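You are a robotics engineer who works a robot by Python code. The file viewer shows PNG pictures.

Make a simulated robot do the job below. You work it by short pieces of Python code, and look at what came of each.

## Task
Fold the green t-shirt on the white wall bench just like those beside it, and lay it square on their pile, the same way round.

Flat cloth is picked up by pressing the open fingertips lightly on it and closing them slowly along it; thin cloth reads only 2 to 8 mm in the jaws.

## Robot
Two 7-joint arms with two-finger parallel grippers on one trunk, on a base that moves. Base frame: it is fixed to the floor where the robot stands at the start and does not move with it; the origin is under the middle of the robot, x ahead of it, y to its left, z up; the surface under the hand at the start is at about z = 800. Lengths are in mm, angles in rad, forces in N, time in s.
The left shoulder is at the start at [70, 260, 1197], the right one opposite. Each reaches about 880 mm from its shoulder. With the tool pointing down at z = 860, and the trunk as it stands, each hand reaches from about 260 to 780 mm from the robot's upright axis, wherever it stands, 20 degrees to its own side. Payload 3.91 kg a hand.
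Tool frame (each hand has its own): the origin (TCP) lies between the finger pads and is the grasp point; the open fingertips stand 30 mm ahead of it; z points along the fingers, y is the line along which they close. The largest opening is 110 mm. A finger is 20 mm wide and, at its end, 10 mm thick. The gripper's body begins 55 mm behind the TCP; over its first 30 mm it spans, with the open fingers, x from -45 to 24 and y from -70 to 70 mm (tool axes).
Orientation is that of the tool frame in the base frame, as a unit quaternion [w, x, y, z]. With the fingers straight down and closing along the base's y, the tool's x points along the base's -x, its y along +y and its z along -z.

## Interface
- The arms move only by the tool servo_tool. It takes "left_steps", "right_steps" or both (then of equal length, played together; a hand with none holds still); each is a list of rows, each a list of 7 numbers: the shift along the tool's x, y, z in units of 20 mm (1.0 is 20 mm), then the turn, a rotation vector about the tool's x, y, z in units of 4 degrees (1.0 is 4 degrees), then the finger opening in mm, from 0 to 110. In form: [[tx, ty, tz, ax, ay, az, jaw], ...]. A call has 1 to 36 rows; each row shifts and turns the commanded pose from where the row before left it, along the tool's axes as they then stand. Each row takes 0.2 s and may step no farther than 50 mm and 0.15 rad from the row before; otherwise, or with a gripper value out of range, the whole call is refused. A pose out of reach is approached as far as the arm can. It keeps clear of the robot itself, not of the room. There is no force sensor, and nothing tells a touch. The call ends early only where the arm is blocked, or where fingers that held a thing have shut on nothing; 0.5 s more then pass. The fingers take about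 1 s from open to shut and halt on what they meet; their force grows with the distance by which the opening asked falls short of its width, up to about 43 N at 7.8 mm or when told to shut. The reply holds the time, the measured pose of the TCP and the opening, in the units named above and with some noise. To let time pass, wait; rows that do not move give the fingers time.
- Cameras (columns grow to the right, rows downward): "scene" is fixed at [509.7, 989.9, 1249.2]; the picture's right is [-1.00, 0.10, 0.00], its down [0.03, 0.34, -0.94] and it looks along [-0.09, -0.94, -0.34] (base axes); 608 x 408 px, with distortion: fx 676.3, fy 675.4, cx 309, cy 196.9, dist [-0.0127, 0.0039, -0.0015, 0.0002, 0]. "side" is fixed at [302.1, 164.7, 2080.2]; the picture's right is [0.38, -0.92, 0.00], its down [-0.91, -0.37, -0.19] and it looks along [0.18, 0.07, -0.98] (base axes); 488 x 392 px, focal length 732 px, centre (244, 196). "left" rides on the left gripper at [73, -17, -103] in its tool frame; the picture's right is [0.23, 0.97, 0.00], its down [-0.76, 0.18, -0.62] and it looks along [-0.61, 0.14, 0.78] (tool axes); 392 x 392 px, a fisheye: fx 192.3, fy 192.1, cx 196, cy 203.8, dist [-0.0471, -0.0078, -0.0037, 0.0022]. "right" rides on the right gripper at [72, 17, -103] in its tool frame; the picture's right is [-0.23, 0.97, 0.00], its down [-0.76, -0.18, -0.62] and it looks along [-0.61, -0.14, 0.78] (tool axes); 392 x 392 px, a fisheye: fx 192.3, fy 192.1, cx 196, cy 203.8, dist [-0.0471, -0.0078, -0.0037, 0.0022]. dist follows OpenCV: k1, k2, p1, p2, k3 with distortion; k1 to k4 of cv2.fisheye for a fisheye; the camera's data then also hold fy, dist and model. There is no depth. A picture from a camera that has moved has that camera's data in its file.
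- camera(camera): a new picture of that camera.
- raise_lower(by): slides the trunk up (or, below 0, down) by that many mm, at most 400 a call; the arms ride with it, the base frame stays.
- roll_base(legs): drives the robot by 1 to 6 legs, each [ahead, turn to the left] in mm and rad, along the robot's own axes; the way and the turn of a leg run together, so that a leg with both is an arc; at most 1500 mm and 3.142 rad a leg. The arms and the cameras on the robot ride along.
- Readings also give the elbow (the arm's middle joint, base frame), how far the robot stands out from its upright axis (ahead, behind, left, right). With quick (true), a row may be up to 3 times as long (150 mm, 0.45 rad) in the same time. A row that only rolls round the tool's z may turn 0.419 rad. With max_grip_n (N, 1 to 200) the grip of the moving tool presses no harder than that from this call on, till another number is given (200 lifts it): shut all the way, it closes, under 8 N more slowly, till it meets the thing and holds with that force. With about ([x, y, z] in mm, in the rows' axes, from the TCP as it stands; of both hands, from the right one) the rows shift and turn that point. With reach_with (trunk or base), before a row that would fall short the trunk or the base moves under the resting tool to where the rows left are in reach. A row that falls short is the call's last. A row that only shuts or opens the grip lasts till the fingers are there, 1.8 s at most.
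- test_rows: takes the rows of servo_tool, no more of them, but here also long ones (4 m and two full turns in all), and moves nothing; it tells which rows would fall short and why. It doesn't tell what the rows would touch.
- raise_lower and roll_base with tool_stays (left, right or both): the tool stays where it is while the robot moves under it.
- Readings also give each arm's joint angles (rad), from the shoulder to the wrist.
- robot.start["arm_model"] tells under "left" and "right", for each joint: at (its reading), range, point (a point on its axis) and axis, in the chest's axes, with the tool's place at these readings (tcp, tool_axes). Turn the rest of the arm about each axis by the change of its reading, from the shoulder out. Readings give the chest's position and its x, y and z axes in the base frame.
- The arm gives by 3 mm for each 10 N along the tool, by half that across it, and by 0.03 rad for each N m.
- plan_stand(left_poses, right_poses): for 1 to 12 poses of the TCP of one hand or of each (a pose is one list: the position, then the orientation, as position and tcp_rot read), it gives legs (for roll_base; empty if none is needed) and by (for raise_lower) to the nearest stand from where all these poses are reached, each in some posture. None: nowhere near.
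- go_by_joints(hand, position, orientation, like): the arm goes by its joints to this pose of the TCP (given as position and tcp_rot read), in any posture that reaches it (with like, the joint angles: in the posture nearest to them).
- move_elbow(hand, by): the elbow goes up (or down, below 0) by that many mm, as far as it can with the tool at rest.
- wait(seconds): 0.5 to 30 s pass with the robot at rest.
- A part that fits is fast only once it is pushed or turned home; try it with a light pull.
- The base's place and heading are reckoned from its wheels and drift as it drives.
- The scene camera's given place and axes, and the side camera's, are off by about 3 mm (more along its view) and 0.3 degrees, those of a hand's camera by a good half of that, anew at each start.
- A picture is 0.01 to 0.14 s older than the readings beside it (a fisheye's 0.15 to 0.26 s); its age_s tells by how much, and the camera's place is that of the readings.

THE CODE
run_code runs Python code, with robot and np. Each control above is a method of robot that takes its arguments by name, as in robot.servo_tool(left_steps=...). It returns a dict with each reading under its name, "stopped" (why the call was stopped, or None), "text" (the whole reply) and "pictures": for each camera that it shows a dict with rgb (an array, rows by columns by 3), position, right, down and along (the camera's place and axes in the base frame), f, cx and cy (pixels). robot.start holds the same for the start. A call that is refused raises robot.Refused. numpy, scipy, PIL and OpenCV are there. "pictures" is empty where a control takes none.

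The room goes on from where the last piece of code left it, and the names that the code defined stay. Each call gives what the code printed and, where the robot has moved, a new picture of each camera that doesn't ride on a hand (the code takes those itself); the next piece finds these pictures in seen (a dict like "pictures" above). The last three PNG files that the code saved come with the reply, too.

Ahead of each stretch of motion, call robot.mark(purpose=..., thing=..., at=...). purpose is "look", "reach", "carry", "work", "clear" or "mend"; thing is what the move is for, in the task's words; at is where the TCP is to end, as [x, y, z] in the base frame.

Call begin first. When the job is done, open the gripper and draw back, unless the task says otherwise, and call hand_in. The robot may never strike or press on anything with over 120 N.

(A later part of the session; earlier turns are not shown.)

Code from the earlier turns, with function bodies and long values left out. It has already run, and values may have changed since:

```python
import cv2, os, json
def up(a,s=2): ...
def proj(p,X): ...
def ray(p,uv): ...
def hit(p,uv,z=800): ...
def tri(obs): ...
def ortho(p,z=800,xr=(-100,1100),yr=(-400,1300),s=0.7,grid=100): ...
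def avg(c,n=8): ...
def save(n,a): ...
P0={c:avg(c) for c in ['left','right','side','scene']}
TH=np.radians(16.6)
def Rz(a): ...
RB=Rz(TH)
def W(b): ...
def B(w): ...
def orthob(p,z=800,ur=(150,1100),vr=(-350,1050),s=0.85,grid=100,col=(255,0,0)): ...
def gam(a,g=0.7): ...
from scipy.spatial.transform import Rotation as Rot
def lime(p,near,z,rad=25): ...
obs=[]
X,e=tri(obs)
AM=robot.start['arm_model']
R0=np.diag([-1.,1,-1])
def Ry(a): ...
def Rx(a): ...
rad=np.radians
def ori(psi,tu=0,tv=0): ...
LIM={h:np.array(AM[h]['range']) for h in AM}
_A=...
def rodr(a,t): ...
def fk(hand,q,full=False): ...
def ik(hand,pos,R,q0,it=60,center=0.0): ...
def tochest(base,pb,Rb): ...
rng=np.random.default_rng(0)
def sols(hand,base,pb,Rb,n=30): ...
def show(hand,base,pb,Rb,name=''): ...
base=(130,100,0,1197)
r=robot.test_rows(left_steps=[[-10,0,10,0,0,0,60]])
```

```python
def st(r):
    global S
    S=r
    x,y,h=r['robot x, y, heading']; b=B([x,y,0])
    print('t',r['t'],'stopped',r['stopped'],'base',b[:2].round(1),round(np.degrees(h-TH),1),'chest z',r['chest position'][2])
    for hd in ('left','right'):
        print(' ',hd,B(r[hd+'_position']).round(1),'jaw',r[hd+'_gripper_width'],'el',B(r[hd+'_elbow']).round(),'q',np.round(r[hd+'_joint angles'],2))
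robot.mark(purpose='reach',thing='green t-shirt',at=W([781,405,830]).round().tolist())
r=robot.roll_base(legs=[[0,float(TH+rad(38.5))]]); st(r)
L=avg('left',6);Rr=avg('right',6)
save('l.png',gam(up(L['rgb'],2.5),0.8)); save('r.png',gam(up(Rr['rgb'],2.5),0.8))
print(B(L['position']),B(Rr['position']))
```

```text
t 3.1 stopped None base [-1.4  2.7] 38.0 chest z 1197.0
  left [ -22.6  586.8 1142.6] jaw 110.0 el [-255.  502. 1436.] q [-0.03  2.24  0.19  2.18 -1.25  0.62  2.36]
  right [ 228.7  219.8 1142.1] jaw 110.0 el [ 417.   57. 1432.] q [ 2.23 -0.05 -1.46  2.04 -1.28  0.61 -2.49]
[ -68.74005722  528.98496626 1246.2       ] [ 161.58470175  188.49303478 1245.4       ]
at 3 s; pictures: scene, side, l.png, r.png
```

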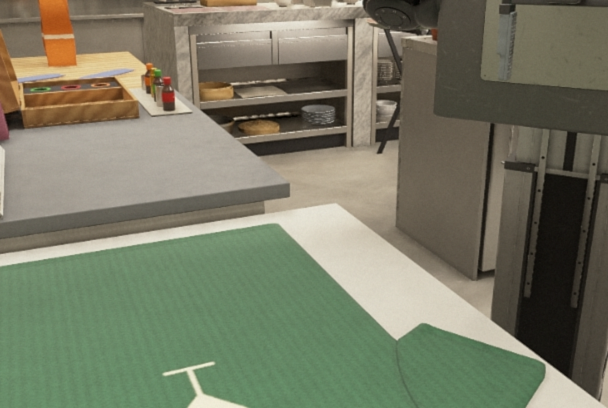

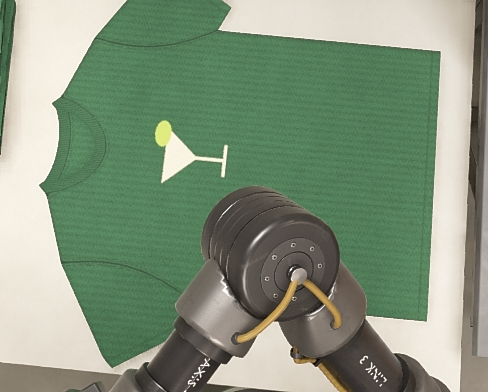

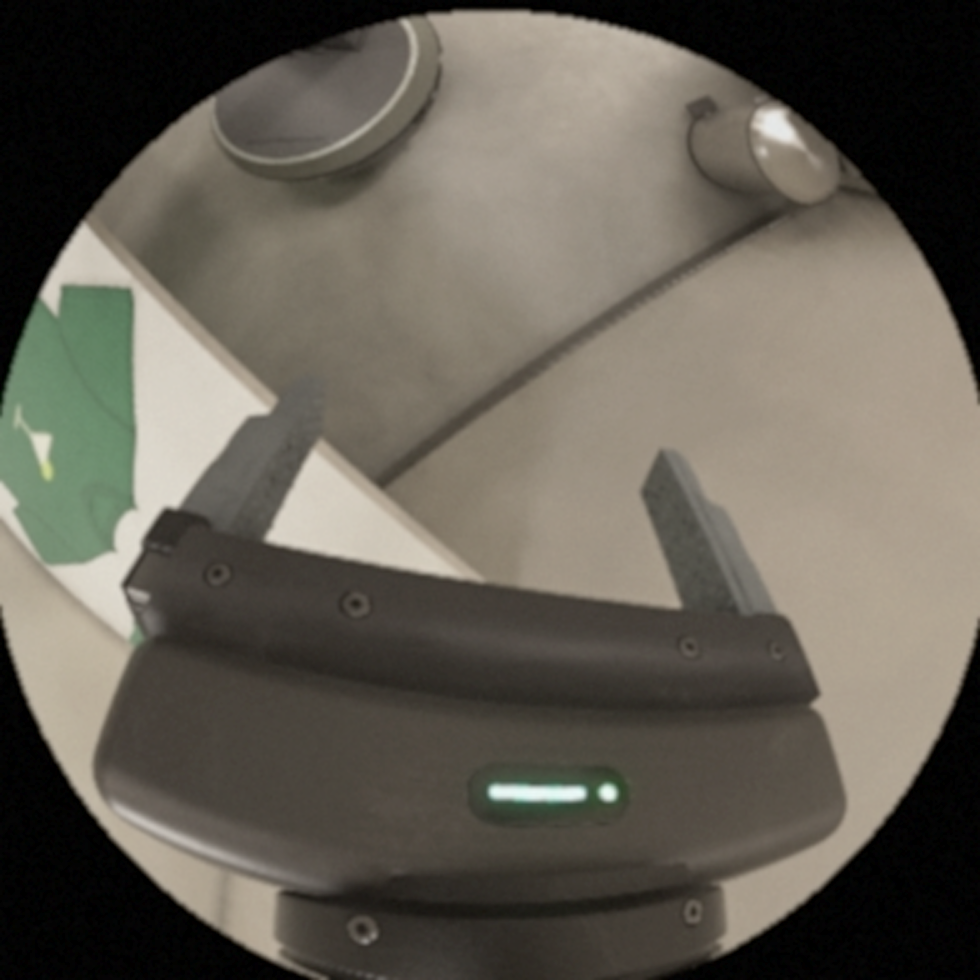

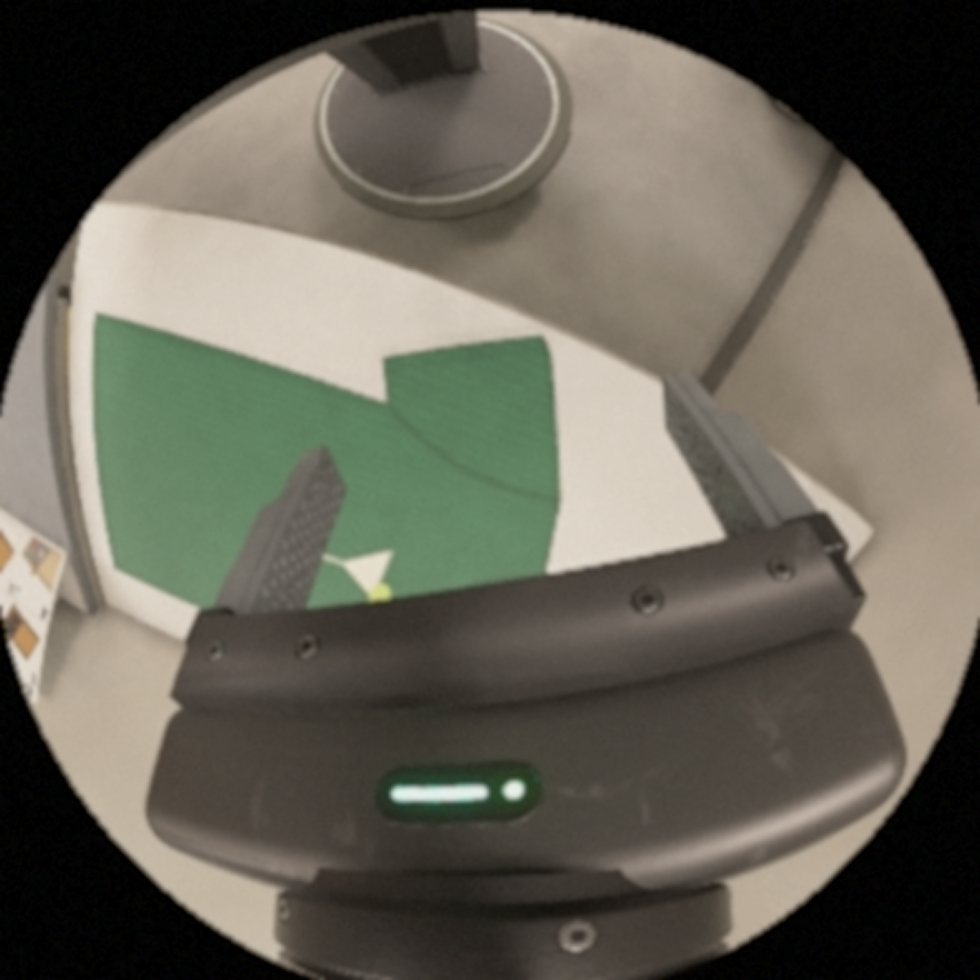

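```python
P1={c:avg(c,12) for c in ['left','right','side','scene']}
a=np.hstack([up(P0['left']['rgb'][210:320,0:70],7),up(P1['right']['rgb'][185:295,0:70],7)])
save('l.png',gam(a,0.9))
a=np.hstack([up(P0['scene']['rgb'][100:408,480:608],3.5),up(P1['scene']['rgb'][100:408,480:608],3.5)])
save('s.png',gam(a,0.6))
a=up(P1['right']['rgb'][0:100,110:240],8); save('r.png',gam(a,0.6))
```

```text
at 3 s; pictures: l.png, s.png, r.png
```

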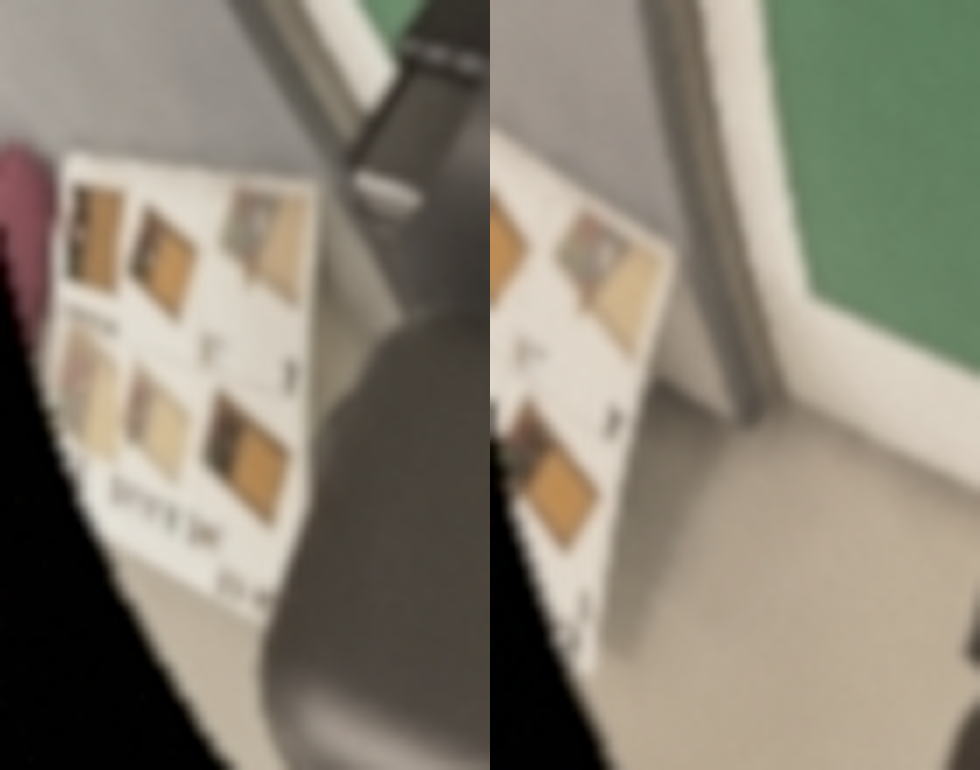

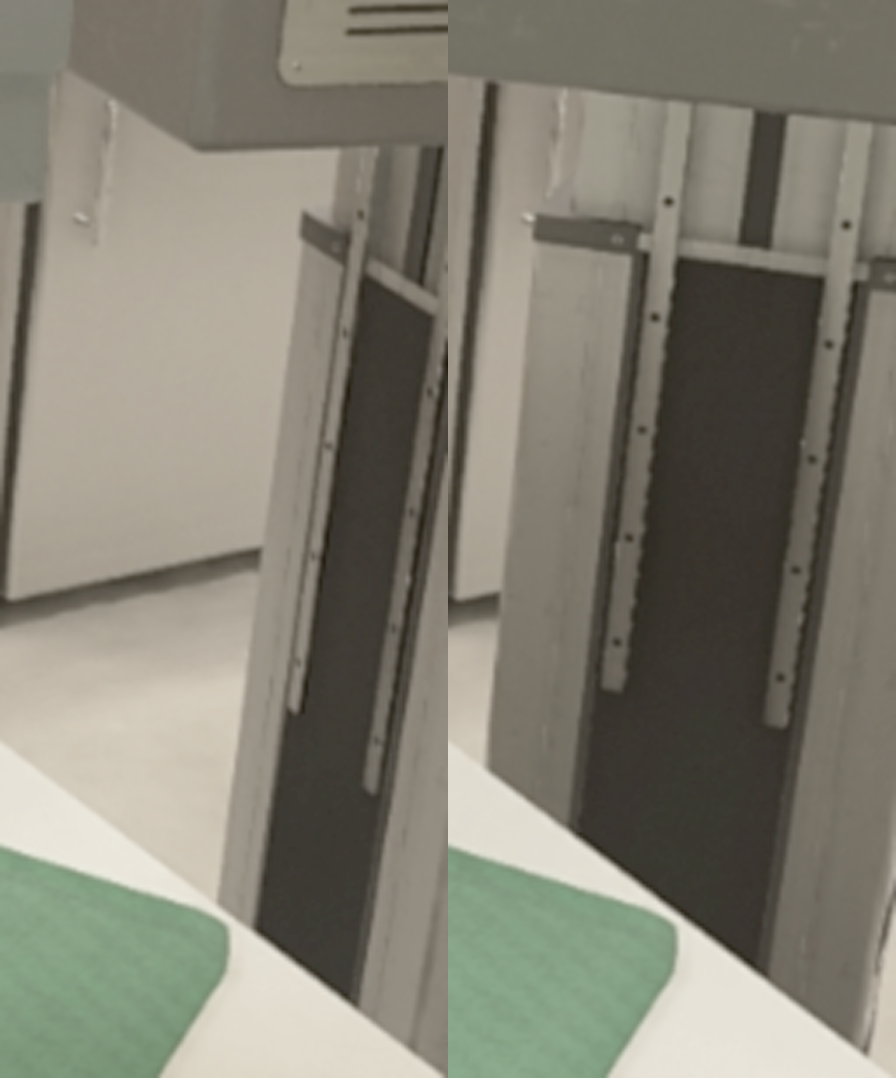

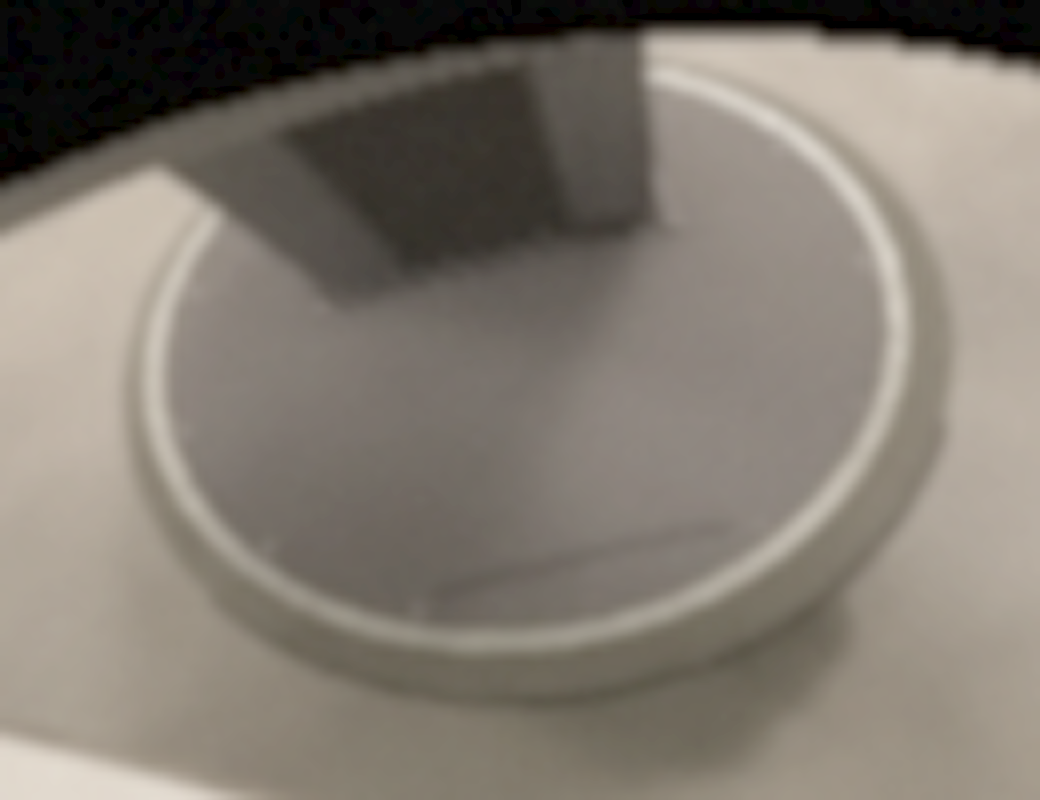

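```python
def inrobot(p,xyh):
    x,y,h=xyh; R=Rz(h).T; q=dict(p); q['position']=R@(p['position']-[x,y,0])
    for k in ('right','down','along'): q[k]=R@p[k]
    return q
s0=inrobot(P0['scene'],(0,0,0)); s1=inrobot(P1['scene'],S['robot x, y, heading'])
def f0(x,y): return np.array([x/3.5+480-.36,y/3.5+100-.36])
def f1(x,y): return np.array([(x-448)/3.5+480-.36,y/3.5+100-.36])
for a,b in [((303,212),(537,215)),((295,712),(612,690)),((371,793),(776,726))]:
    print(tri([(s0,f0(*a)),(s1,f1(*b))]))
print('chest',tri([(s0,np.array([1003,240])/2),(s1,np.array([434,117.]))]))
for a,b in [((320,183),(675,247)),((270,630),(597,672)),((272,527),(568,548))]:
    X,e=tri([(P0['left'],np.array([a[0]/7-.43,a[1]/7+210-.43])),(P1['right'],np.array([(b[0]-490)/7-.43,b[1]/7+185-.43]))]); print('card',B(X),e)
print('card bottom',B(hit(P0['left'],(320/7-.43,183/7+209.6),851)),B(hit(P1['right'],(185/7-.43,247/7+184.6),851)))
print('wall',B(hit(P1['right'],((790-490)/7,395/7+185),802)),B(hit(P1['right'],((975-490)/7,490/7+185),802)),B(hit(P1['right'],(873/2.5,530/2.5),802)))
print('bin',B(hit(P1['left'],(720/2.5,145/2.5),0)), 'skirting',B(hit(P1['left'],(500/2.5,392/2.5),0)),B(hit(P1['left'],(700/2.5,255/2.5),0)))
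```

```text
(array([ -58.99511009, -110.61891228,  907.39416282]), [array([ 0.2, -0.6]), array([0. , 0.5])])
(array([-58.22273257, -46.242524  , 656.38433011]), [array([ 0.3, -0.6]), array([0.1, 0.6])])
(array([-58.12762278,  36.04058331, 656.98216402]), [array([ 0.3, -0.8]), array([0.1, 0.8])])
chest (array([  23.59560166, -215.52628552,  974.29771636]), [array([ 1.9, -9.1]), array([ 0.4, 10.2])])
card [ 852.05613203 -335.9324146   846.85071747] [array([ 0.2, -0.5]), array([-0.3,  0.3])]
card [ 905.83353379 -265.8322102  1131.67968218] [array([ 0.4, -1.8]), array([-0.6,  1.6])]
card [ 959.43988501 -364.60571893 1052.74591568] [array([ 0.2, -0.8]), array([-0.3,  0.7])]
card bottom [ 850.59688604 -333.39795944  851.        ] [ 840.79506395 -326.97383554  851.        ]
wall [1045.4656735  -292.04635503  802.        ] [1049.26400521 -111.01931661  802.        ] [253.46016196 941.12250932 802.        ]
bin [-687.18462206  723.68923934    0.        ] skirting [269.54536955 988.76638063   0.        ] [-433.10536925  973.27185383    0.        ]
at 3 s; pictures: none, as the robot has not moved
```

```python
r=robot.roll_base(legs=[[178,-0.13],[0,-0.533]]); st(r)
P2={c:avg(c,12) for c in ['left','right','side','scene']}
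save('l.png',gam(up(P2['left']['rgb'],2.5),0.8)); save('r.png',gam(up(P2['right']['rgb'],2.5),0.8))
save('s.png',gam(orthob(P2['left'],z=843,ur=(450,1100),vr=(400,1000),s=1.6,grid=50)))
for c in ['side','left','right']:
    uv,n=lime(P2[c],(686,254),803); print(c,uv,n,B(hit(P2[c],uv,803)) if n else None)
```

```text
t 6.5 stopped None base [149.2 104.4] -0.8 chest z 1197.0
  left [ 497.   573.3 1143.1] jaw 110.0 el [ 261.  653. 1436.] q [-0.02  2.24  0.19  2.18 -1.26  0.62  2.36]
  right [ 464.5  129.6 1142.2] jaw 110.0 el [ 510. -114. 1432.] q [ 2.24 -0.05 -1.46  2.04 -1.28  0.61 -2.49]
side [162.85549133 132.97687861] 346 [685.36562807 254.35061374 803.        ]
left [ 77.19753086 161.75308642] 81 [692.93370397 256.01502075 803.        ]
right [259.51666667 178.15833333] 120 [688.73231602 255.55512689 803.        ]
at 7 s; pictures: scene, side, l.png, r.png, s.png
```

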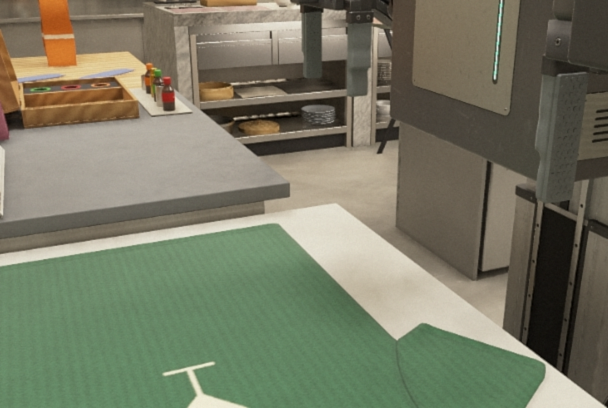

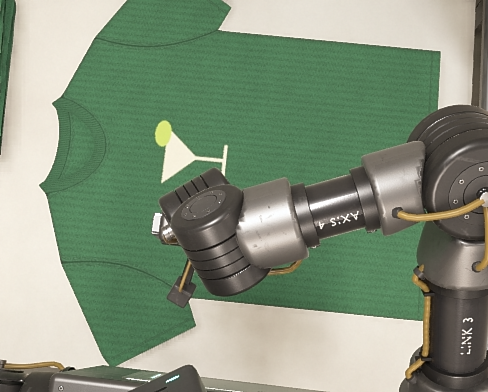

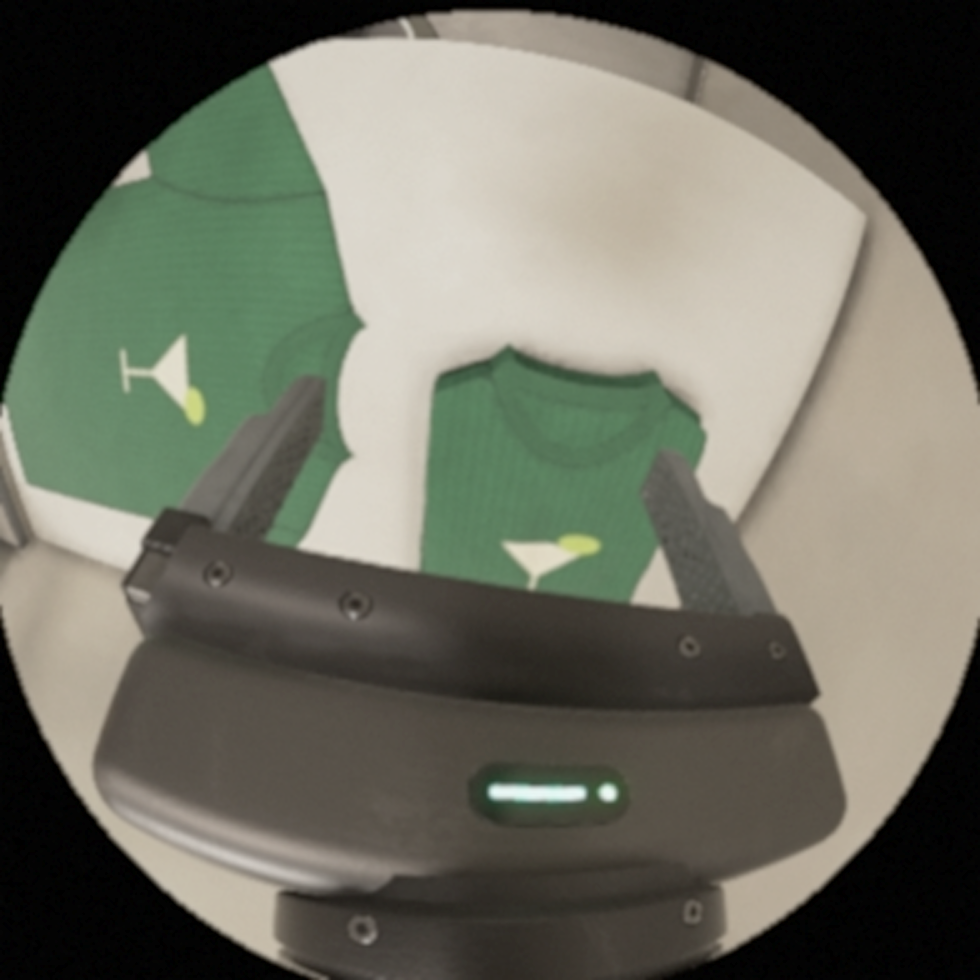

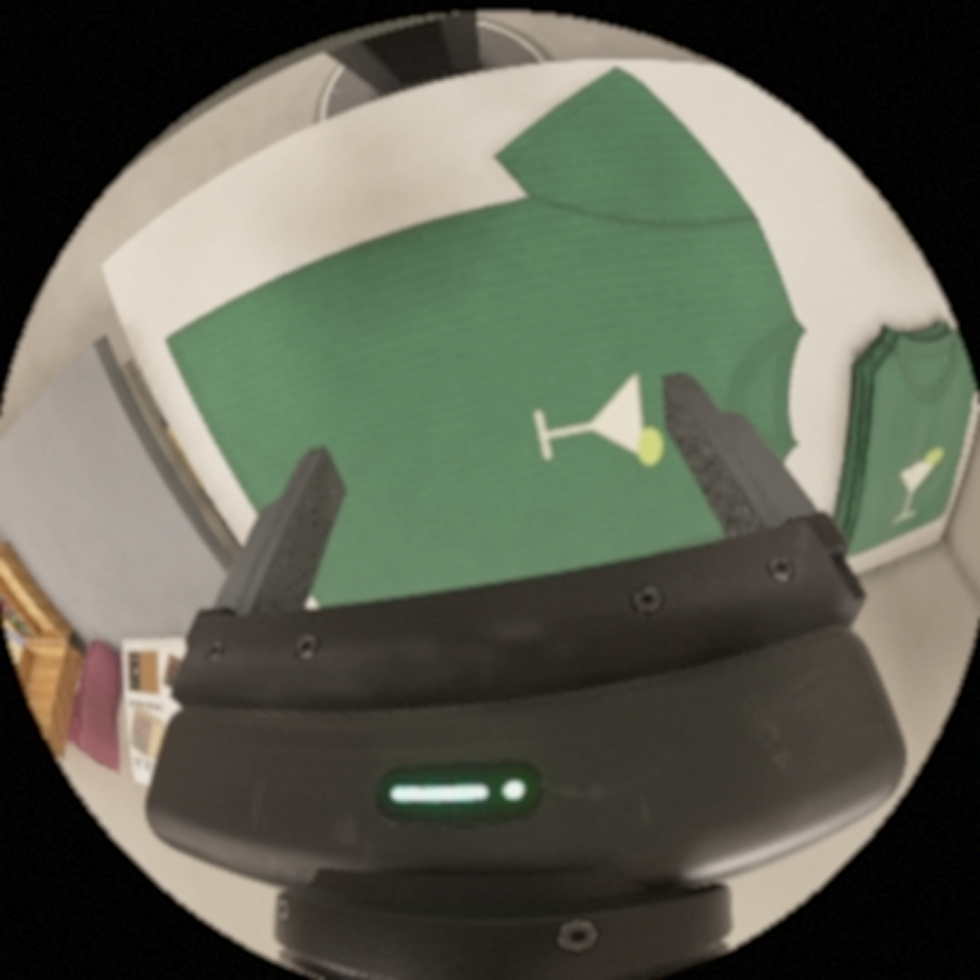

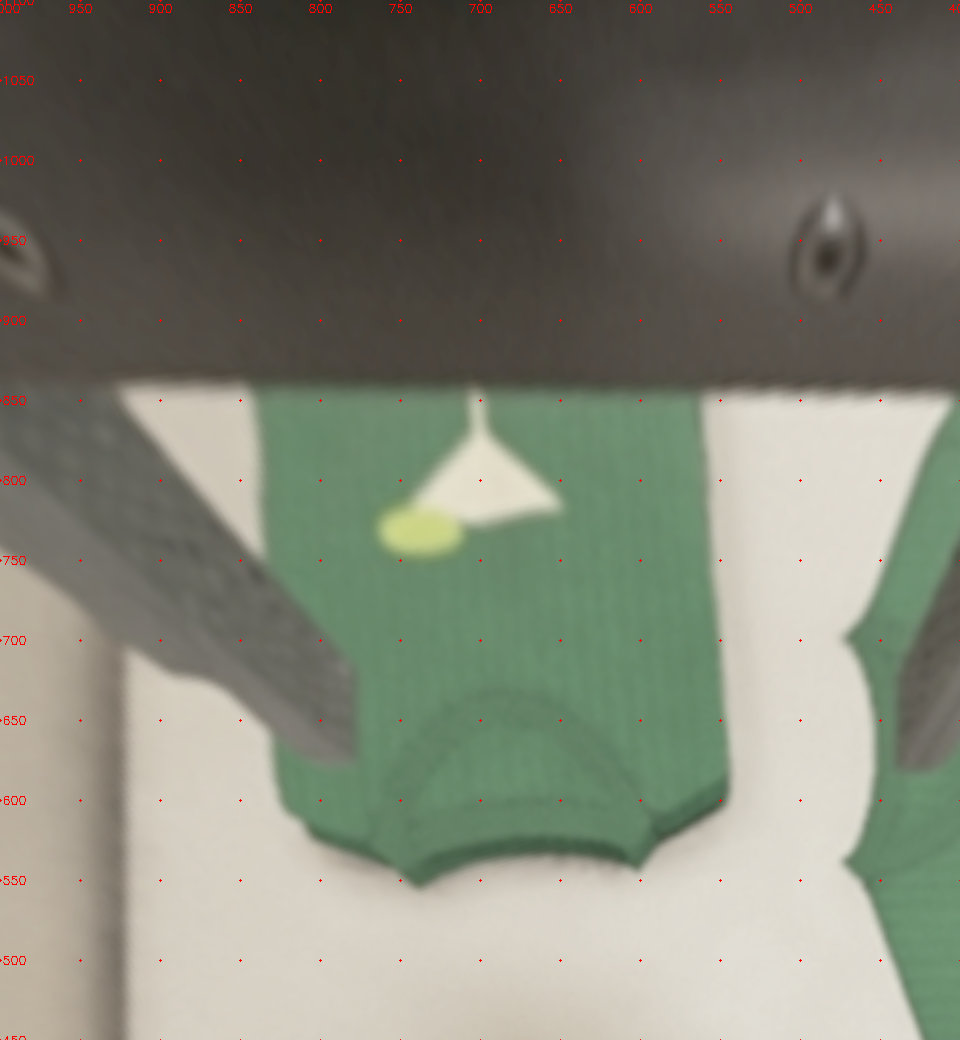

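```python
P2['right']=avg('right',24);P2['left']=avg('left',16)
obs=[]
for p in [P0['left'],P2['left'],P2['right']]:
    uv,n=lime(p,(765,737),843,12); print(uv,n,B(hit(p,uv,843))); obs.append((p,uv))
X,e=tri(obs); print(B(X),e)
zt=X[2]
save('r.png',gam(up(P2['right']['rgb'][115:235,320:392],8),0.7))
save('s.png',gam(orthob(P2['right'],z=zt,ur=(500,1000),vr=(450,900),s=2,grid=50)))
def q2R(q): return Rot.from_quat([q[1],q[2],q[3],q[0]]).as_matrix()
def R2q(R): q=Rot.from_matrix(R).as_quat(); return [float(q[3]),float(q[0]),float(q[1]),float(q[2])]
def cur(h,r=None):
    r=r or S; return B(r[h+'_position']),RB.T@q2R(r[h+'_tcp_rot'])
def rows(start,poses):
    "poses: list of (pos,R,jaw) in bench frame"
    p,R=start; out=[]
    for pn,Rn,j in poses:
        pn=np.array(pn,float)
        out.append([float(x) for x in np.r_[R.T@(pn-p)/20,Rot.from_matrix(R.T@Rn).as_rotvec()/rad(4),j]]); p,R=pn,Rn
    return out
for psi in (90,-90):
    print(psi,'L',robot.test_rows(left_steps=rows(cur('left'),[((781,405,900),ori(psi),50)]))['text'])
    print(psi,'R',robot.test_rows(right_steps=rows(cur('right'),[((781,-222,900),ori(psi),50)]))['text'])
```

```text
[316.23214286 211.05357143] 56 [767.60391682 739.18770552 843.        ]
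[231.14736842 217.46315789] 95 [768.6945281  737.08439858 843.        ]
[373.25       182.04166667] 24 [764.79509983 743.23854702 843.        ]
[760.20532944 732.95083253 850.58534119] [array([ 0.2, -0.1]), array([ 0. , -0.5]), array([-0. ,  0.5])]
90 L left hand would fall short: row 1 (row 1: joint 7 at its end (1 is at the shoulder); short by 280.0 mm and 1.082 rad; another posture of the arm reaches the last pose; with reach_with the robot looks for a place from which the rows are in reach)
90 R right hand would fall short: row 1 (row 1: joint 3, 7 at its end (1 is at the shoulder); short by 395.0 mm and 1.169 rad; another posture of the arm reaches the last pose; with reach_with the robot looks for a place from which the rows are in reach)
-90 L left hand would fall short: row 1 (row 1: joint 1, 2 at its end (1 is at the shoulder); short by 76.0 mm and 0.279 rad; another posture of the arm reaches the last pose; with reach_with the robot looks for a place from which the rows are in reach)
-90 R every row is in reach
at 7 s; pictures: scene, side, r.png, s.png
```

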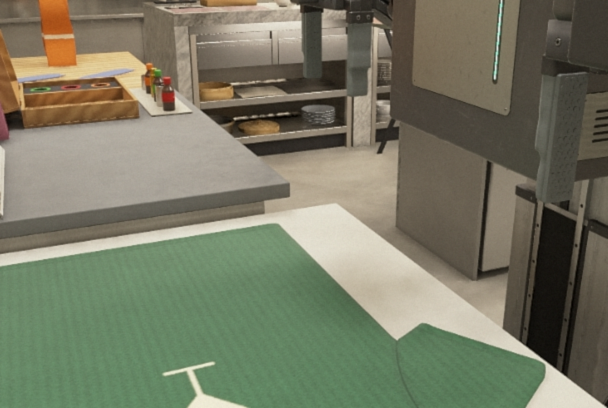

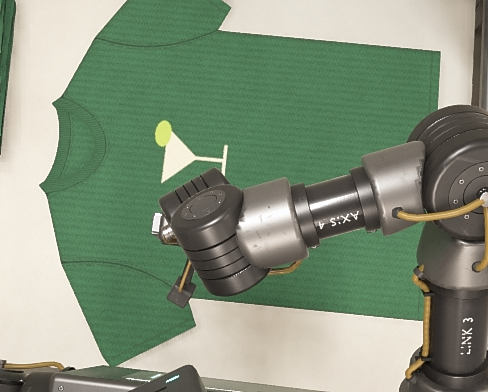

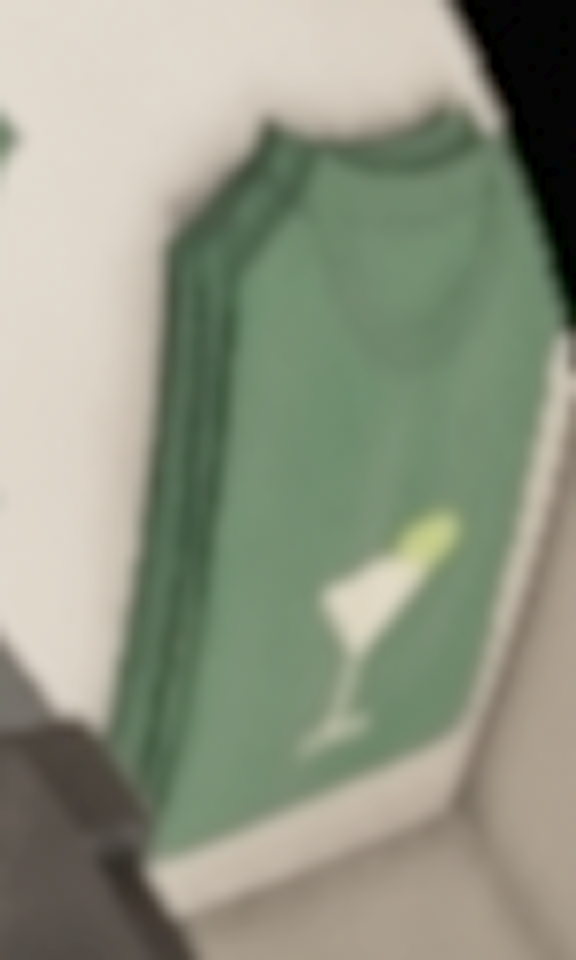

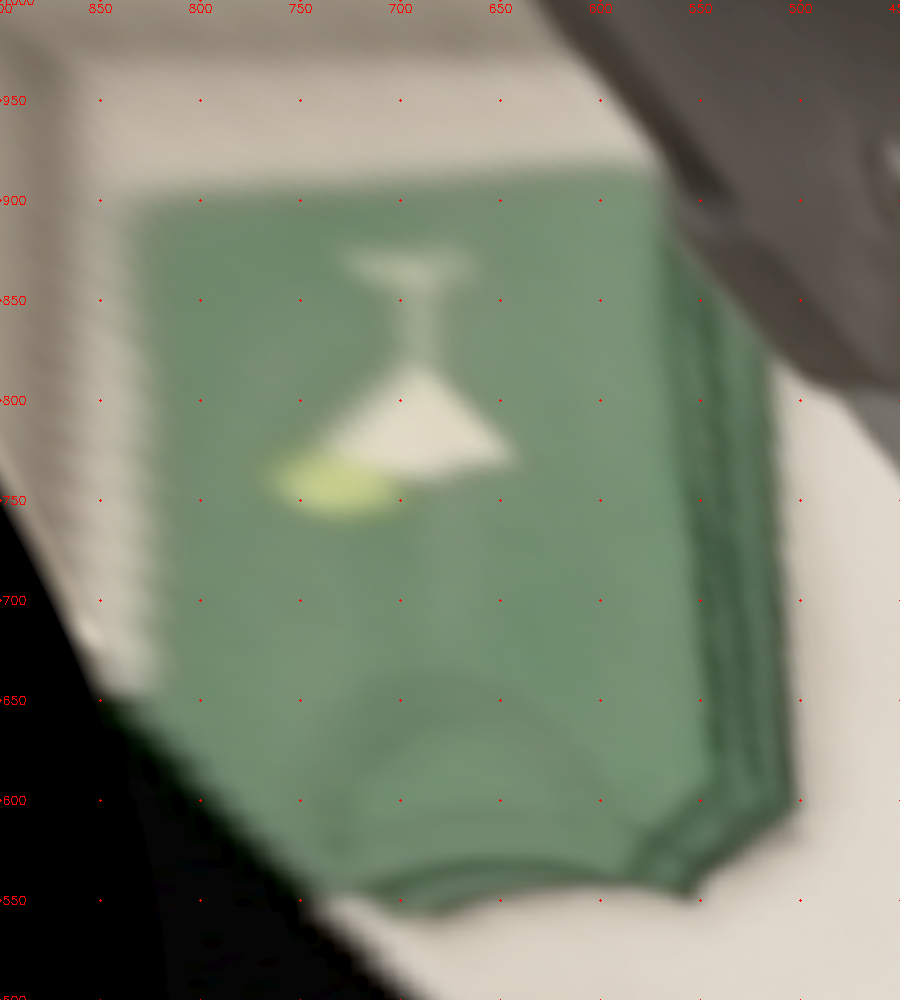

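```python
def basenow(r=None):
    r=r or S; x,y,h=r['robot x, y, heading']; c=B(r['chest position']); return (c[0],c[1],np.degrees(h-TH),c[2])
def fkb(hand,base,q):
    p,R,pts,_=fk(hand,q,True); Rh=Rz(rad(base[2])); o=np.array([base[0],base[1],base[3]])
    return Rh@p+o,Rh@R,pts@Rh.T+o
def follow(hand,base,q,keys,n=6,verbose=True):
    p0,R0_,_=fkb(hand,base,q); worst=9
    for pk,Rk in keys:
        rv=Rot.from_matrix(Rk@R0_.T).as_rotvec()
        for i in range(1,n+1):
            p=p0+(np.array(pk)-p0)*i/n; R=Rot.from_rotvec(rv*i/n).as_matrix()@R0_
            q,e=ik(hand,*tochest(base,p,R),q,center=0.08)
        p0,R0_=np.array(pk,float),Rk
        m=np.min(np.minimum(q-LIM[hand][:,0],LIM[hand][:,1]-q))
        if verbose: print('   ',pk,'e %.3f'%e,q.round(2),'el',fkb(hand,base,q)[2][3].round(),'m %.2f'%m)
    return q
bs=basenow(); print(bs)
qL=np.array(S['left_joint angles']); qR=np.array(S['right_joint angles'])
for psi,q7 in ((90,-2.5),(-90,0.5)):
    q1,e=ik('left',*tochest(bs,(760,400,950),ori(psi)),[1.8,0.4,-2.0,1.1,-1.2,0.2,q7]); print(psi,q1.round(2),e)
    for t in np.linspace(0,1,7):
        p,R,pts=fkb('left',bs,qL+(q1-qL)*t); print('  ',p.round(),'z',R[:,2].round(2),'yaw',np.degrees(np.arctan2(-R[1,0],-R[0,0])).round(),'el',pts[3].round())
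    for zs in (1197,1320):
        print(' zs',zs)
        follow('left',bs[:3]+(zs,),q1,[((781,405,830),ori(psi)),((800,405,1100),ori(psi,25)),((925,405,1350),ori(psi,55)),((650,405,1080),ori(psi,40)),((385,405,825),ori(psi,30))])
for zs in (1197,1320):
    print('right zs',zs);psi=-90
    follow('right',bs[:3]+(zs,),qR,[((781,-222,830),ori(psi)),((800,-222,1100),ori(psi,25)),((925,-222,1350),ori(psi,55)),((650,-222,1080),ori(psi,40)),((385,-222,825),ori(psi,30))])
```

```text
(np.float64(148.34576842967192), np.float64(101.03001033856303), np.float64(-0.7863648543892787), np.float64(1197.0))
90 [ 1.78  0.53 -1.95  1.33 -1.35  0.24 -2.33] 0.0004903082875482813
   [ 497.  573. 1143.] z [ 0.  0. -1.] yaw -1.0 el [ 262.  652. 1436.]
   [ 495.  625. 1085.] z [ 0.12 -0.24 -0.96] yaw -28.0 el [ 218.  713. 1338.]
   [ 522.  616. 1000.] z [ 0.15 -0.45 -0.88] yaw -65.0 el [ 237.  738. 1231.]
   [574. 554. 928.] z [ 0.08 -0.57 -0.82] yaw -117.0 el [ 311.  726. 1153.]
   [632. 471. 892.] z [-0.05 -0.56 -0.83] yaw -167.0 el [ 413.  682. 1132.]
   [691. 412. 895.] z [-0.11 -0.36 -0.93] yaw 143.0 el [ 506.  610. 1171.]
   [760. 400. 950.] z [ 0.  0. -1.] yaw 90.0 el [ 560.  522. 1258.]
 zs 1197
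    (781, 405, 830) e 0.000 [ 1.59  0.44 -2.09  1.11 -1.11  0.24 -2.41] el [ 578.  491. 1189.] m 0.36
    (800, 405, 1100) e 0.000 [ 2.08  0.64 -1.95  1.57 -1.23  0.05 -2.2 ] el [ 510.  560. 1343.] m 0.23
    (925, 405, 1350) e 0.000 [ 2.27  0.43 -1.97  0.98 -1.03  0.06 -2.51] el [ 503.  487. 1418.] m 0.44
    (650, 405, 1080) e 0.000 [ 2.2   0.88 -1.98  2.43 -1.3  -0.38 -1.62] el [ 447.  629. 1342.] m 0.08
    (385, 405, 825) e 0.447 [-0.58  0.89 -0.1   2.48 -0.78 -1.14 -2.97] el [119. 653. 979.] m 0.03
 zs 1320
    (781, 405, 830) e 0.000 [ 1.33  0.31 -2.14  0.76 -0.95  0.27 -2.52] el [ 577.  444. 1217.] m 0.43
    (800, 405, 1100) e 0.000 [ 1.8   0.69 -1.89  1.61 -1.13 -0.18 -2.22] el [ 530.  573. 1382.] m 0.34
    (925, 405, 1350) e 0.000 [ 2.06  0.59 -1.82  1.29 -0.97 -0.24 -2.46] el [ 520.  542. 1468.] m 0.49
    (650, 405, 1080) e 0.000 [ 1.79  0.89 -1.98  2.38 -1.21 -0.76 -1.72] el [ 482.  633. 1365.] m 0.14
    (385, 405, 825) e 0.000 [ 0.87  0.66 -2.28  2.31 -1.41 -1.69 -1.17] el [ 452.  570. 1103.] m 0.05
-90 [ 1.77  0.53 -1.92  1.33 -1.37  0.22  0.8 ] 0.0008194078399181968
   [ 497.  573. 1143.] z [ 0.  0. -1.] yaw -1.0 el [ 262.  652. 1436.]
   [ 496.  626. 1086.] z [ 0.12 -0.24 -0.96] yaw 1.0 el [ 219.  712. 1338.]
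   [ 522.  619. 1001.] z [ 0.15 -0.44 -0.88] yaw -4.0 el [ 237.  738. 1231.]
   [574. 557. 929.] z [ 0.08 -0.56 -0.82] yaw -17.0 el [ 310.  727. 1153.]
   [633. 475. 893.] z [-0.04 -0.55 -0.84] yaw -39.0 el [ 411.  682. 1131.]
   [692. 415. 896.] z [-0.1  -0.35 -0.93] yaw -66.0 el [ 505.  611. 1169.]
   [760. 400. 950.] z [ 0.  0. -1.] yaw -90.0 el [ 560.  523. 1254.]
 zs 1197
    (781, 405, 830) e 0.000 [ 1.56  0.45 -2.02  1.09 -1.16  0.2   0.7 ] el [ 577.  493. 1181.] m 0.31
    (800, 405, 1100) e 0.000 [ 2.04  0.65 -1.89  1.56 -1.28  0.03  0.93] el [ 513.  562. 1334.] m 0.19
    (925, 405, 1350) e 0.000 [ 2.24  0.44 -1.87  0.96 -1.08  0.01  0.57] el [ 508.  489. 1411.] m 0.38
    (650, 405, 1080) e 0.000 [ 2.16  0.88 -1.93  2.43 -1.33 -0.38  1.53] el [ 449.  631. 1335.] m 0.08
    (385, 405, 825) e 0.267 [-0.84  0.84 -0.25  2.48  0.21 -1.09 -0.87] el [  54.  639. 1002.] m 0.03
 zs 1320
    (781, 405, 830) e 0.000 [ 1.31  0.31 -2.04  0.72 -1.01  0.22  0.55] el [ 575.  445. 1210.] m 0.46
    (800, 405, 1100) e 0.000 [ 1.73  0.7  -1.77  1.6  -1.2  -0.22  0.89] el [ 530.  577. 1365.] m 0.26
    (925, 405, 1350) e 0.000 [ 2.    0.6  -1.7   1.28 -1.03 -0.3   0.63] el [ 525.  545. 1454.] m 0.43
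    (650, 405, 1080) e 0.000 [ 1.74  0.9  -1.91  2.38 -1.26 -0.76  1.42] el [ 481.  635. 1354.] m 0.13
    (385, 405, 825) e 0.000 [ 0.87  0.66 -2.29  2.31 -1.41 -1.69  1.97] el [ 452.  570. 1103.] m 0.05
right zs 1197
    (781, -222, 830) e 0.000 [ 1.6   0.4  -2.16  1.06 -1.07  0.3  -2.43] el [ 571. -290. 1191.] m 0.39
    (800, -222, 1100) e 0.000 [ 2.08  0.63 -1.98  1.53 -1.2   0.08 -2.25] el [ 500. -364. 1344.] m 0.26
    (925, -222, 1350) e 0.000 [ 2.26  0.41 -1.98  0.93 -1.    0.1  -2.55] el [ 497. -288. 1416.] m 0.45
    (650, -222, 1080) e 0.000 [ 2.18  0.91 -1.97  2.39 -1.27 -0.37 -1.72] el [ 426. -445. 1333.] m 0.12
    (385, -222, 825) e 0.347 [-0.54  1.   -0.14  2.48 -0.77 -1.08 -2.97] el [ 130. -476. 1004.] m 0.03
right zs 1320
    (781, -222, 830) e 0.000 [ 1.33  0.27 -2.18  0.68 -0.93  0.34 -2.56] el [ 570. -241. 1213.] m 0.38
    (800, -222, 1100) e 0.000 [ 1.8   0.68 -1.9   1.57 -1.11 -0.16 -2.27] el [ 519. -379. 1382.] m 0.36
    (925, -222, 1350) e 0.000 [ 2.05  0.58 -1.83  1.25 -0.94 -0.21 -2.5 ] el [ 511. -346. 1467.] m 0.50
    (650, -222, 1080) e 0.000 [ 1.77  0.94 -1.95  2.34 -1.15 -0.74 -1.86] el [ 455. -452. 1358.] m 0.17
    (385, -222, 825) e 0.902 [-0.6   0.38  0.38  2.47 -1.44 -0.97 -2.97] el [  39. -310. 1019.] m 0.03
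at 7 s; pictures: none, as the robot has not moved
```

```python
for tgt,psi in [((660,385,960),-10),((680,385,980),-10),((640,370,950),0)]:
  for seed in ([1.8,0.6,-2.0,1.6,-1.3,0.1,-0.6],[1.6,0.8,-1.8,1.6,-1.4,0.0,-0.6]):
    q1,e=ik('left',*tochest(bs,tgt,ori(psi)),seed); print(tgt,psi,q1.round(2),round(e,4))
    for t in np.linspace(0,1,7):
        p,R,pts=fkb('left',bs,qL+(q1-qL)*t); tips=[p+R@[0,s*65,30] for s in(-1,1)]
        print('  ',p.round(),'z',R[:,2].round(2),'yaw',np.degrees(np.arctan2(-R[1,0],-R[0,0])).round(),'el',pts[3].round(),'low',min(tips,key=lambda x:x[2]).round())
```

```text
(660, 385, 960) -10 [ 1.78  0.71 -1.8   1.86 -1.44  0.13  2.56] 0.0
   [ 497.  573. 1143.] z [ 0.  0. -1.] yaw -1.0 el [ 262.  652. 1436.] low [ 496.  508. 1113.]
   [ 481.  613. 1088.] z [ 0.09 -0.19 -0.98] yaw 13.0 el [ 216.  708. 1348.] low [ 470.  670. 1045.]
   [ 494.  598. 1015.] z [ 0.11 -0.37 -0.92] yaw 19.0 el [ 225.  736. 1251.] low [478. 643. 962.]
   [532. 538. 957.] z [ 0.06 -0.48 -0.88] yaw 16.0 el [ 286.  734. 1176.] low [515. 578. 900.]
   [575. 462. 930.] z [-0.04 -0.47 -0.88] yaw 7.0 el [ 377.  703. 1149.] low [563. 505. 874.]
   [615. 404. 931.] z [-0.09 -0.31 -0.95] yaw -2.0 el [ 467.  649. 1178.] low [614. 456. 882.]
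   [660. 385. 960.] z [ 0. -0. -1.] yaw -10.0 el [ 527.  578. 1254.] low [671. 449. 930.]
(660, 385, 960) -10 [ 1.78  0.71 -1.8   1.86 -1.44  0.13  2.56] 0.0
   [ 497.  573. 1143.] z [ 0.  0. -1.] yaw -1.0 el [ 262.  652. 1436.] low [ 496.  508. 1113.]
   [ 481.  613. 1088.] z [ 0.09 -0.19 -0.98] yaw 13.0 el [ 216.  708. 1348.] low [ 470.  670. 1045.]
   [ 494.  598. 1015.] z [ 0.11 -0.37 -0.92] yaw 19.0 el [ 225.  736. 1251.] low [478. 643. 962.]
   [532. 538. 957.] z [ 0.06 -0.48 -0.88] yaw 16.0 el [ 286.  734. 1176.] low [515. 578. 900.]
   [575. 462. 930.] z [-0.04 -0.47 -0.88] yaw 7.0 el [ 377.  703. 1149.] low [563. 505. 874.]
   [615. 404. 931.] z [-0.09 -0.31 -0.95] yaw -2.0 el [ 467.  649. 1178.] low [614. 456. 882.]
   [660. 385. 960.] z [ 0. -0. -1.] yaw -10.0 el [ 527.  578. 1254.] low [671. 449. 930.]
(680, 385, 980) -10 [ 1.83  0.67 -1.83  1.77 -1.44  0.18  2.5 ] 0.0
   [ 497.  573. 1143.] z [ 0.  0. -1.] yaw -1.0 el [ 262.  652. 1436.] low [ 496.  508. 1113.]
   [ 483.  614. 1089.] z [ 0.1  -0.2  -0.97] yaw 14.0 el [ 215.  709. 1346.] low [ 472.  670. 1046.]
   [ 500.  599. 1017.] z [ 0.12 -0.39 -0.91] yaw 19.0 el [ 227.  736. 1247.] low [484. 643. 963.]
   [542. 537. 961.] z [ 0.06 -0.51 -0.86] yaw 15.0 el [ 292.  732. 1173.] low [526. 575. 902.]
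   [589. 460. 937.] z [-0.04 -0.5  -0.87] yaw 6.0 el [ 386.  699. 1151.] low [578. 501. 880.]
   [633. 401. 943.] z [-0.09 -0.32 -0.94] yaw -3.0 el [ 476.  642. 1188.] low [632. 453. 893.]
   [680. 385. 980.] z [-0. -0. -1.] yaw -10.0 el [ 531.  567. 1271.] low [691. 449. 950.]
(680, 385, 980) -10 [ 1.83  0.67 -1.83  1.77 -1.44  0.18  2.5 ] 0.0
   [ 497.  573. 1143.] z [ 0.  0. -1.] yaw -1.0 el [ 262.  652. 1436.] low [ 496.  508. 1113.]
   [ 483.  614. 1089.] z [ 0.1  -0.2  -0.97] yaw 14.0 el [ 215.  709. 1346.] low [ 472.  670. 1046.]
   [ 500.  599. 1017.] z [ 0.12 -0.39 -0.91] yaw 19.0 el [ 227.  736. 1247.] low [484. 643. 963.]
   [542. 537. 961.] z [ 0.06 -0.51 -0.86] yaw 15.0 el [ 292.  732. 1173.] low [526. 575. 902.]
   [589. 460. 937.] z [-0.04 -0.5  -0.87] yaw 6.0 el [ 386.  699. 1151.] low [578. 501. 880.]
   [633. 401. 943.] z [-0.09 -0.32 -0.94] yaw -3.0 el [ 476.  642. 1188.] low [632. 453. 893.]
   [680. 385. 980.] z [ 0. -0. -1.] yaw -10.0 el [ 531.  567. 1271.] low [691. 449. 950.]
(640, 370, 950) 0 [ 2.2   0.33 -2.54  2.16 -0.76  0.09 -2.97] 0.2305
   [ 497.  573. 1143.] z [ 0.  0. -1.] yaw -1.0 el [ 262.  652. 1436.] low [ 496.  508. 1113.]
   [ 482.  586. 1059.] z [ 0.11 -0.31 -0.95] yaw -42.0 el [ 213.  718. 1323.] low [ 530.  622. 1021.]
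   [510. 509. 980.] z [ 0.11 -0.57 -0.82] yaw -101.0 el [ 249.  739. 1207.] low [449. 496. 944.]
   [541. 387. 944.] z [-0.02 -0.69 -0.73] yaw -166.0 el [ 350.  714. 1146.] low [519. 412. 880.]
   [548. 288. 932.] z [-0.16 -0.61 -0.78] yaw 137.0 el [ 464.  651. 1169.] low [589. 300. 875.]
   [557. 267. 922.] z [-0.16 -0.33 -0.93] yaw 65.0 el [ 535.  564. 1264.] low [611. 230. 894.]
   [610. 337. 952.] z [ 0.07  0.08 -0.99] yaw 8.0 el [ 532.  463. 1391.] low [621. 275. 917.]
(640, 370, 950) 0 [ 1.75  0.7  -1.78  1.95 -1.44  0.09  2.83] 0.0009
   [ 497.  573. 1143.] z [ 0.  0. -1.] yaw -1.0 el [ 262.  652. 1436.] low [ 496.  508. 1113.]
   [ 479.  611. 1085.] z [ 0.08 -0.19 -0.98] yaw 15.0 el [ 216.  708. 1348.] low [ 466.  667. 1043.]
   [ 490.  592. 1012.] z [ 0.1  -0.36 -0.93] yaw 22.0 el [ 226.  736. 1250.] low [470. 636. 960.]
   [524. 529. 955.] z [ 0.04 -0.47 -0.88] yaw 20.0 el [ 286.  733. 1175.] low [502. 568. 899.]
   [564. 452. 928.] z [-0.05 -0.46 -0.89] yaw 13.0 el [ 377.  703. 1146.] low [544. 494. 873.]
   [599. 391. 926.] z [-0.09 -0.3  -0.95] yaw 6.0 el [ 468.  648. 1172.] low [588. 444. 879.]
   [640. 370. 950.] z [ 0. -0. -1.] yaw -0.0 el [ 530.  576. 1245.] low [640. 435. 920.]
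at 7 s; pictures: none, as the robot has not moved
```

```python
robot.mark(purpose='reach',thing='green t-shirt',at=W([783,405,832]).round().tolist())
q1,e=ik('left',*tochest(bs,(665,385,970),ori(-15)),[1.9,0.65,-2.0,1.86,-1.25,0.13,2.56]); print(q1.round(2),e)
r=robot.go_by_joints(hand='left',position=W([665,385,970]).tolist(),orientation=R2q(RB@ori(-15)),like=q1.tolist()); st(r)
P3={'left':avg('left',20)}
save('l.png',gam(up(P3['left']['rgb'],2.5),0.7))
```

```text
[ 1.92  0.67 -2.01  1.86 -1.29  0.2   2.48] 7.413358469896812e-06
t 11.4 stopped None base [149.1 104.3] -0.8 chest z 1196.6
  left [665.1 385.8 970. ] jaw 110.0 el [ 523.  566. 1301.] q [ 1.95  0.66 -2.06  1.87 -1.25  0.22  2.49]
  right [ 464.4  130.3 1142.2] jaw 110.0 el [ 510. -114. 1431.] q [ 2.24 -0.05 -1.46  2.04 -1.28  0.61 -2.49]
at 11 s; pictures: scene, side, l.png
```

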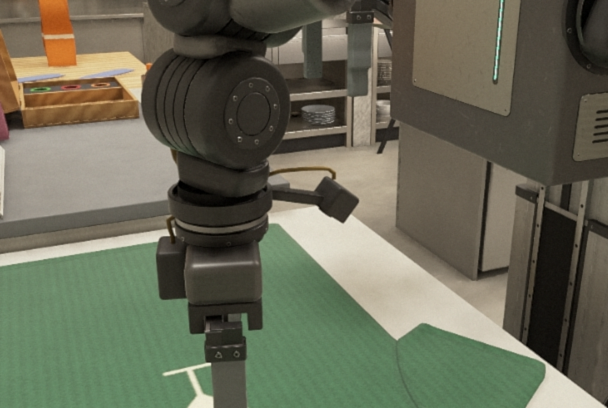

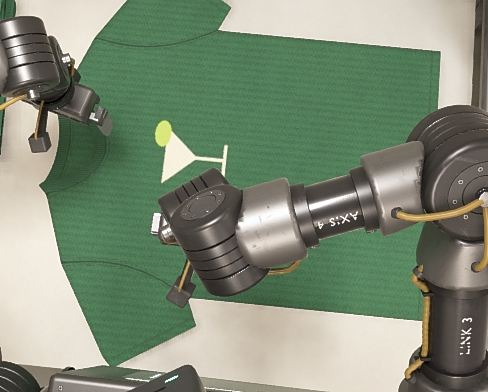

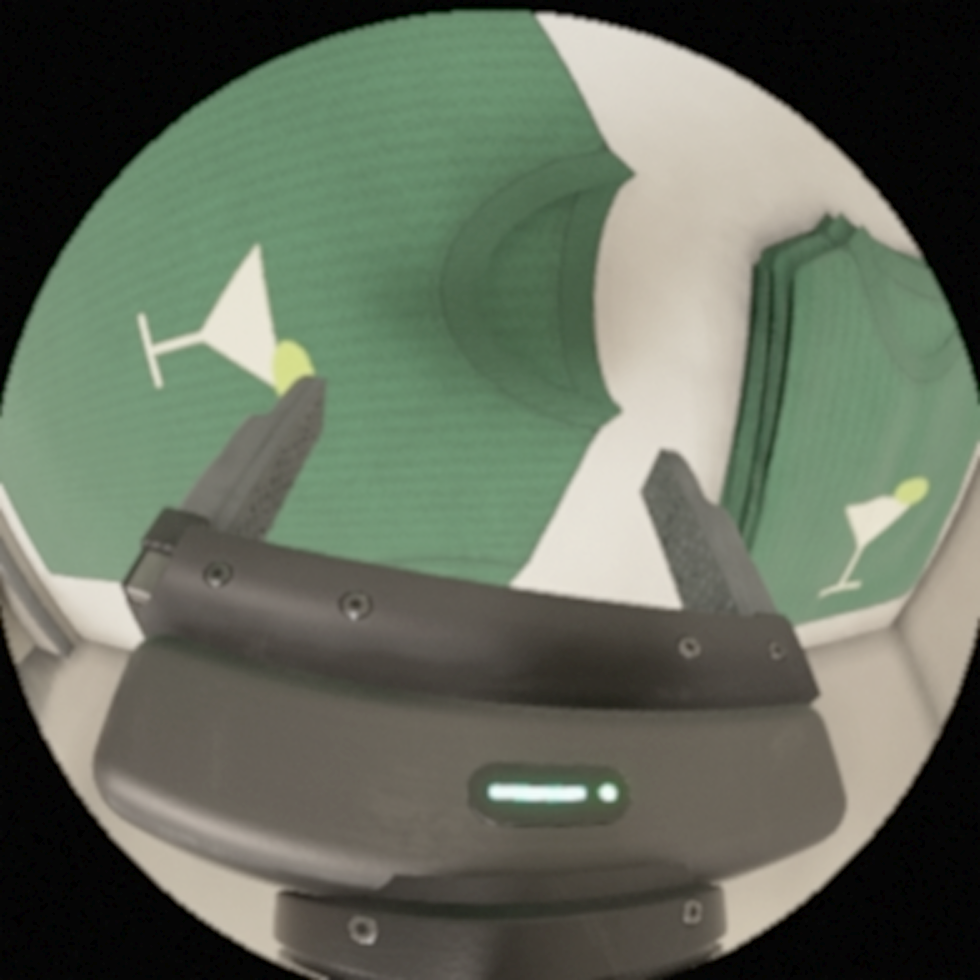

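```python
def stretch(a,lo=20,hi=170): return np.clip((a.astype(float)-lo)/(hi-lo)*255,0,255).astype(np.uint8)
save('l.png',stretch(up(P3['left']['rgb'][75:265,275:392],6)))
obs=[]
for p in [P0['left'],P2['left'],P2['right'],P3['left']]:
    uv,n=lime(p,(762,735),848,12); obs.append((p,uv))
X,e=tri(obs); print(B(X),e)
X,e=tri([obs[0],obs[1],obs[3]]); print(B(X),e)
save('s.png',gam(orthob(P3['left'],z=848,ur=(500,1000),vr=(450,900),s=2,grid=50)))
save('r.png',gam(orthob(P3['left'],z=803,ur=(400,950),vr=(100,600),s=1.8,grid=50)))
```

```text
[759.14003469 732.13667314 851.96374612] [array([ 0.3, -0.1]), array([-0.1, -0.5]), array([0.1, 0.5]), array([-0.3, -0.2])]
[759.27868412 731.84583864 852.78965828] [array([0.3, 0.1]), array([-0.1, -0.3]), array([-0.2,  0.1])]
at 11 s; pictures: l.png, s.png, r.png
```

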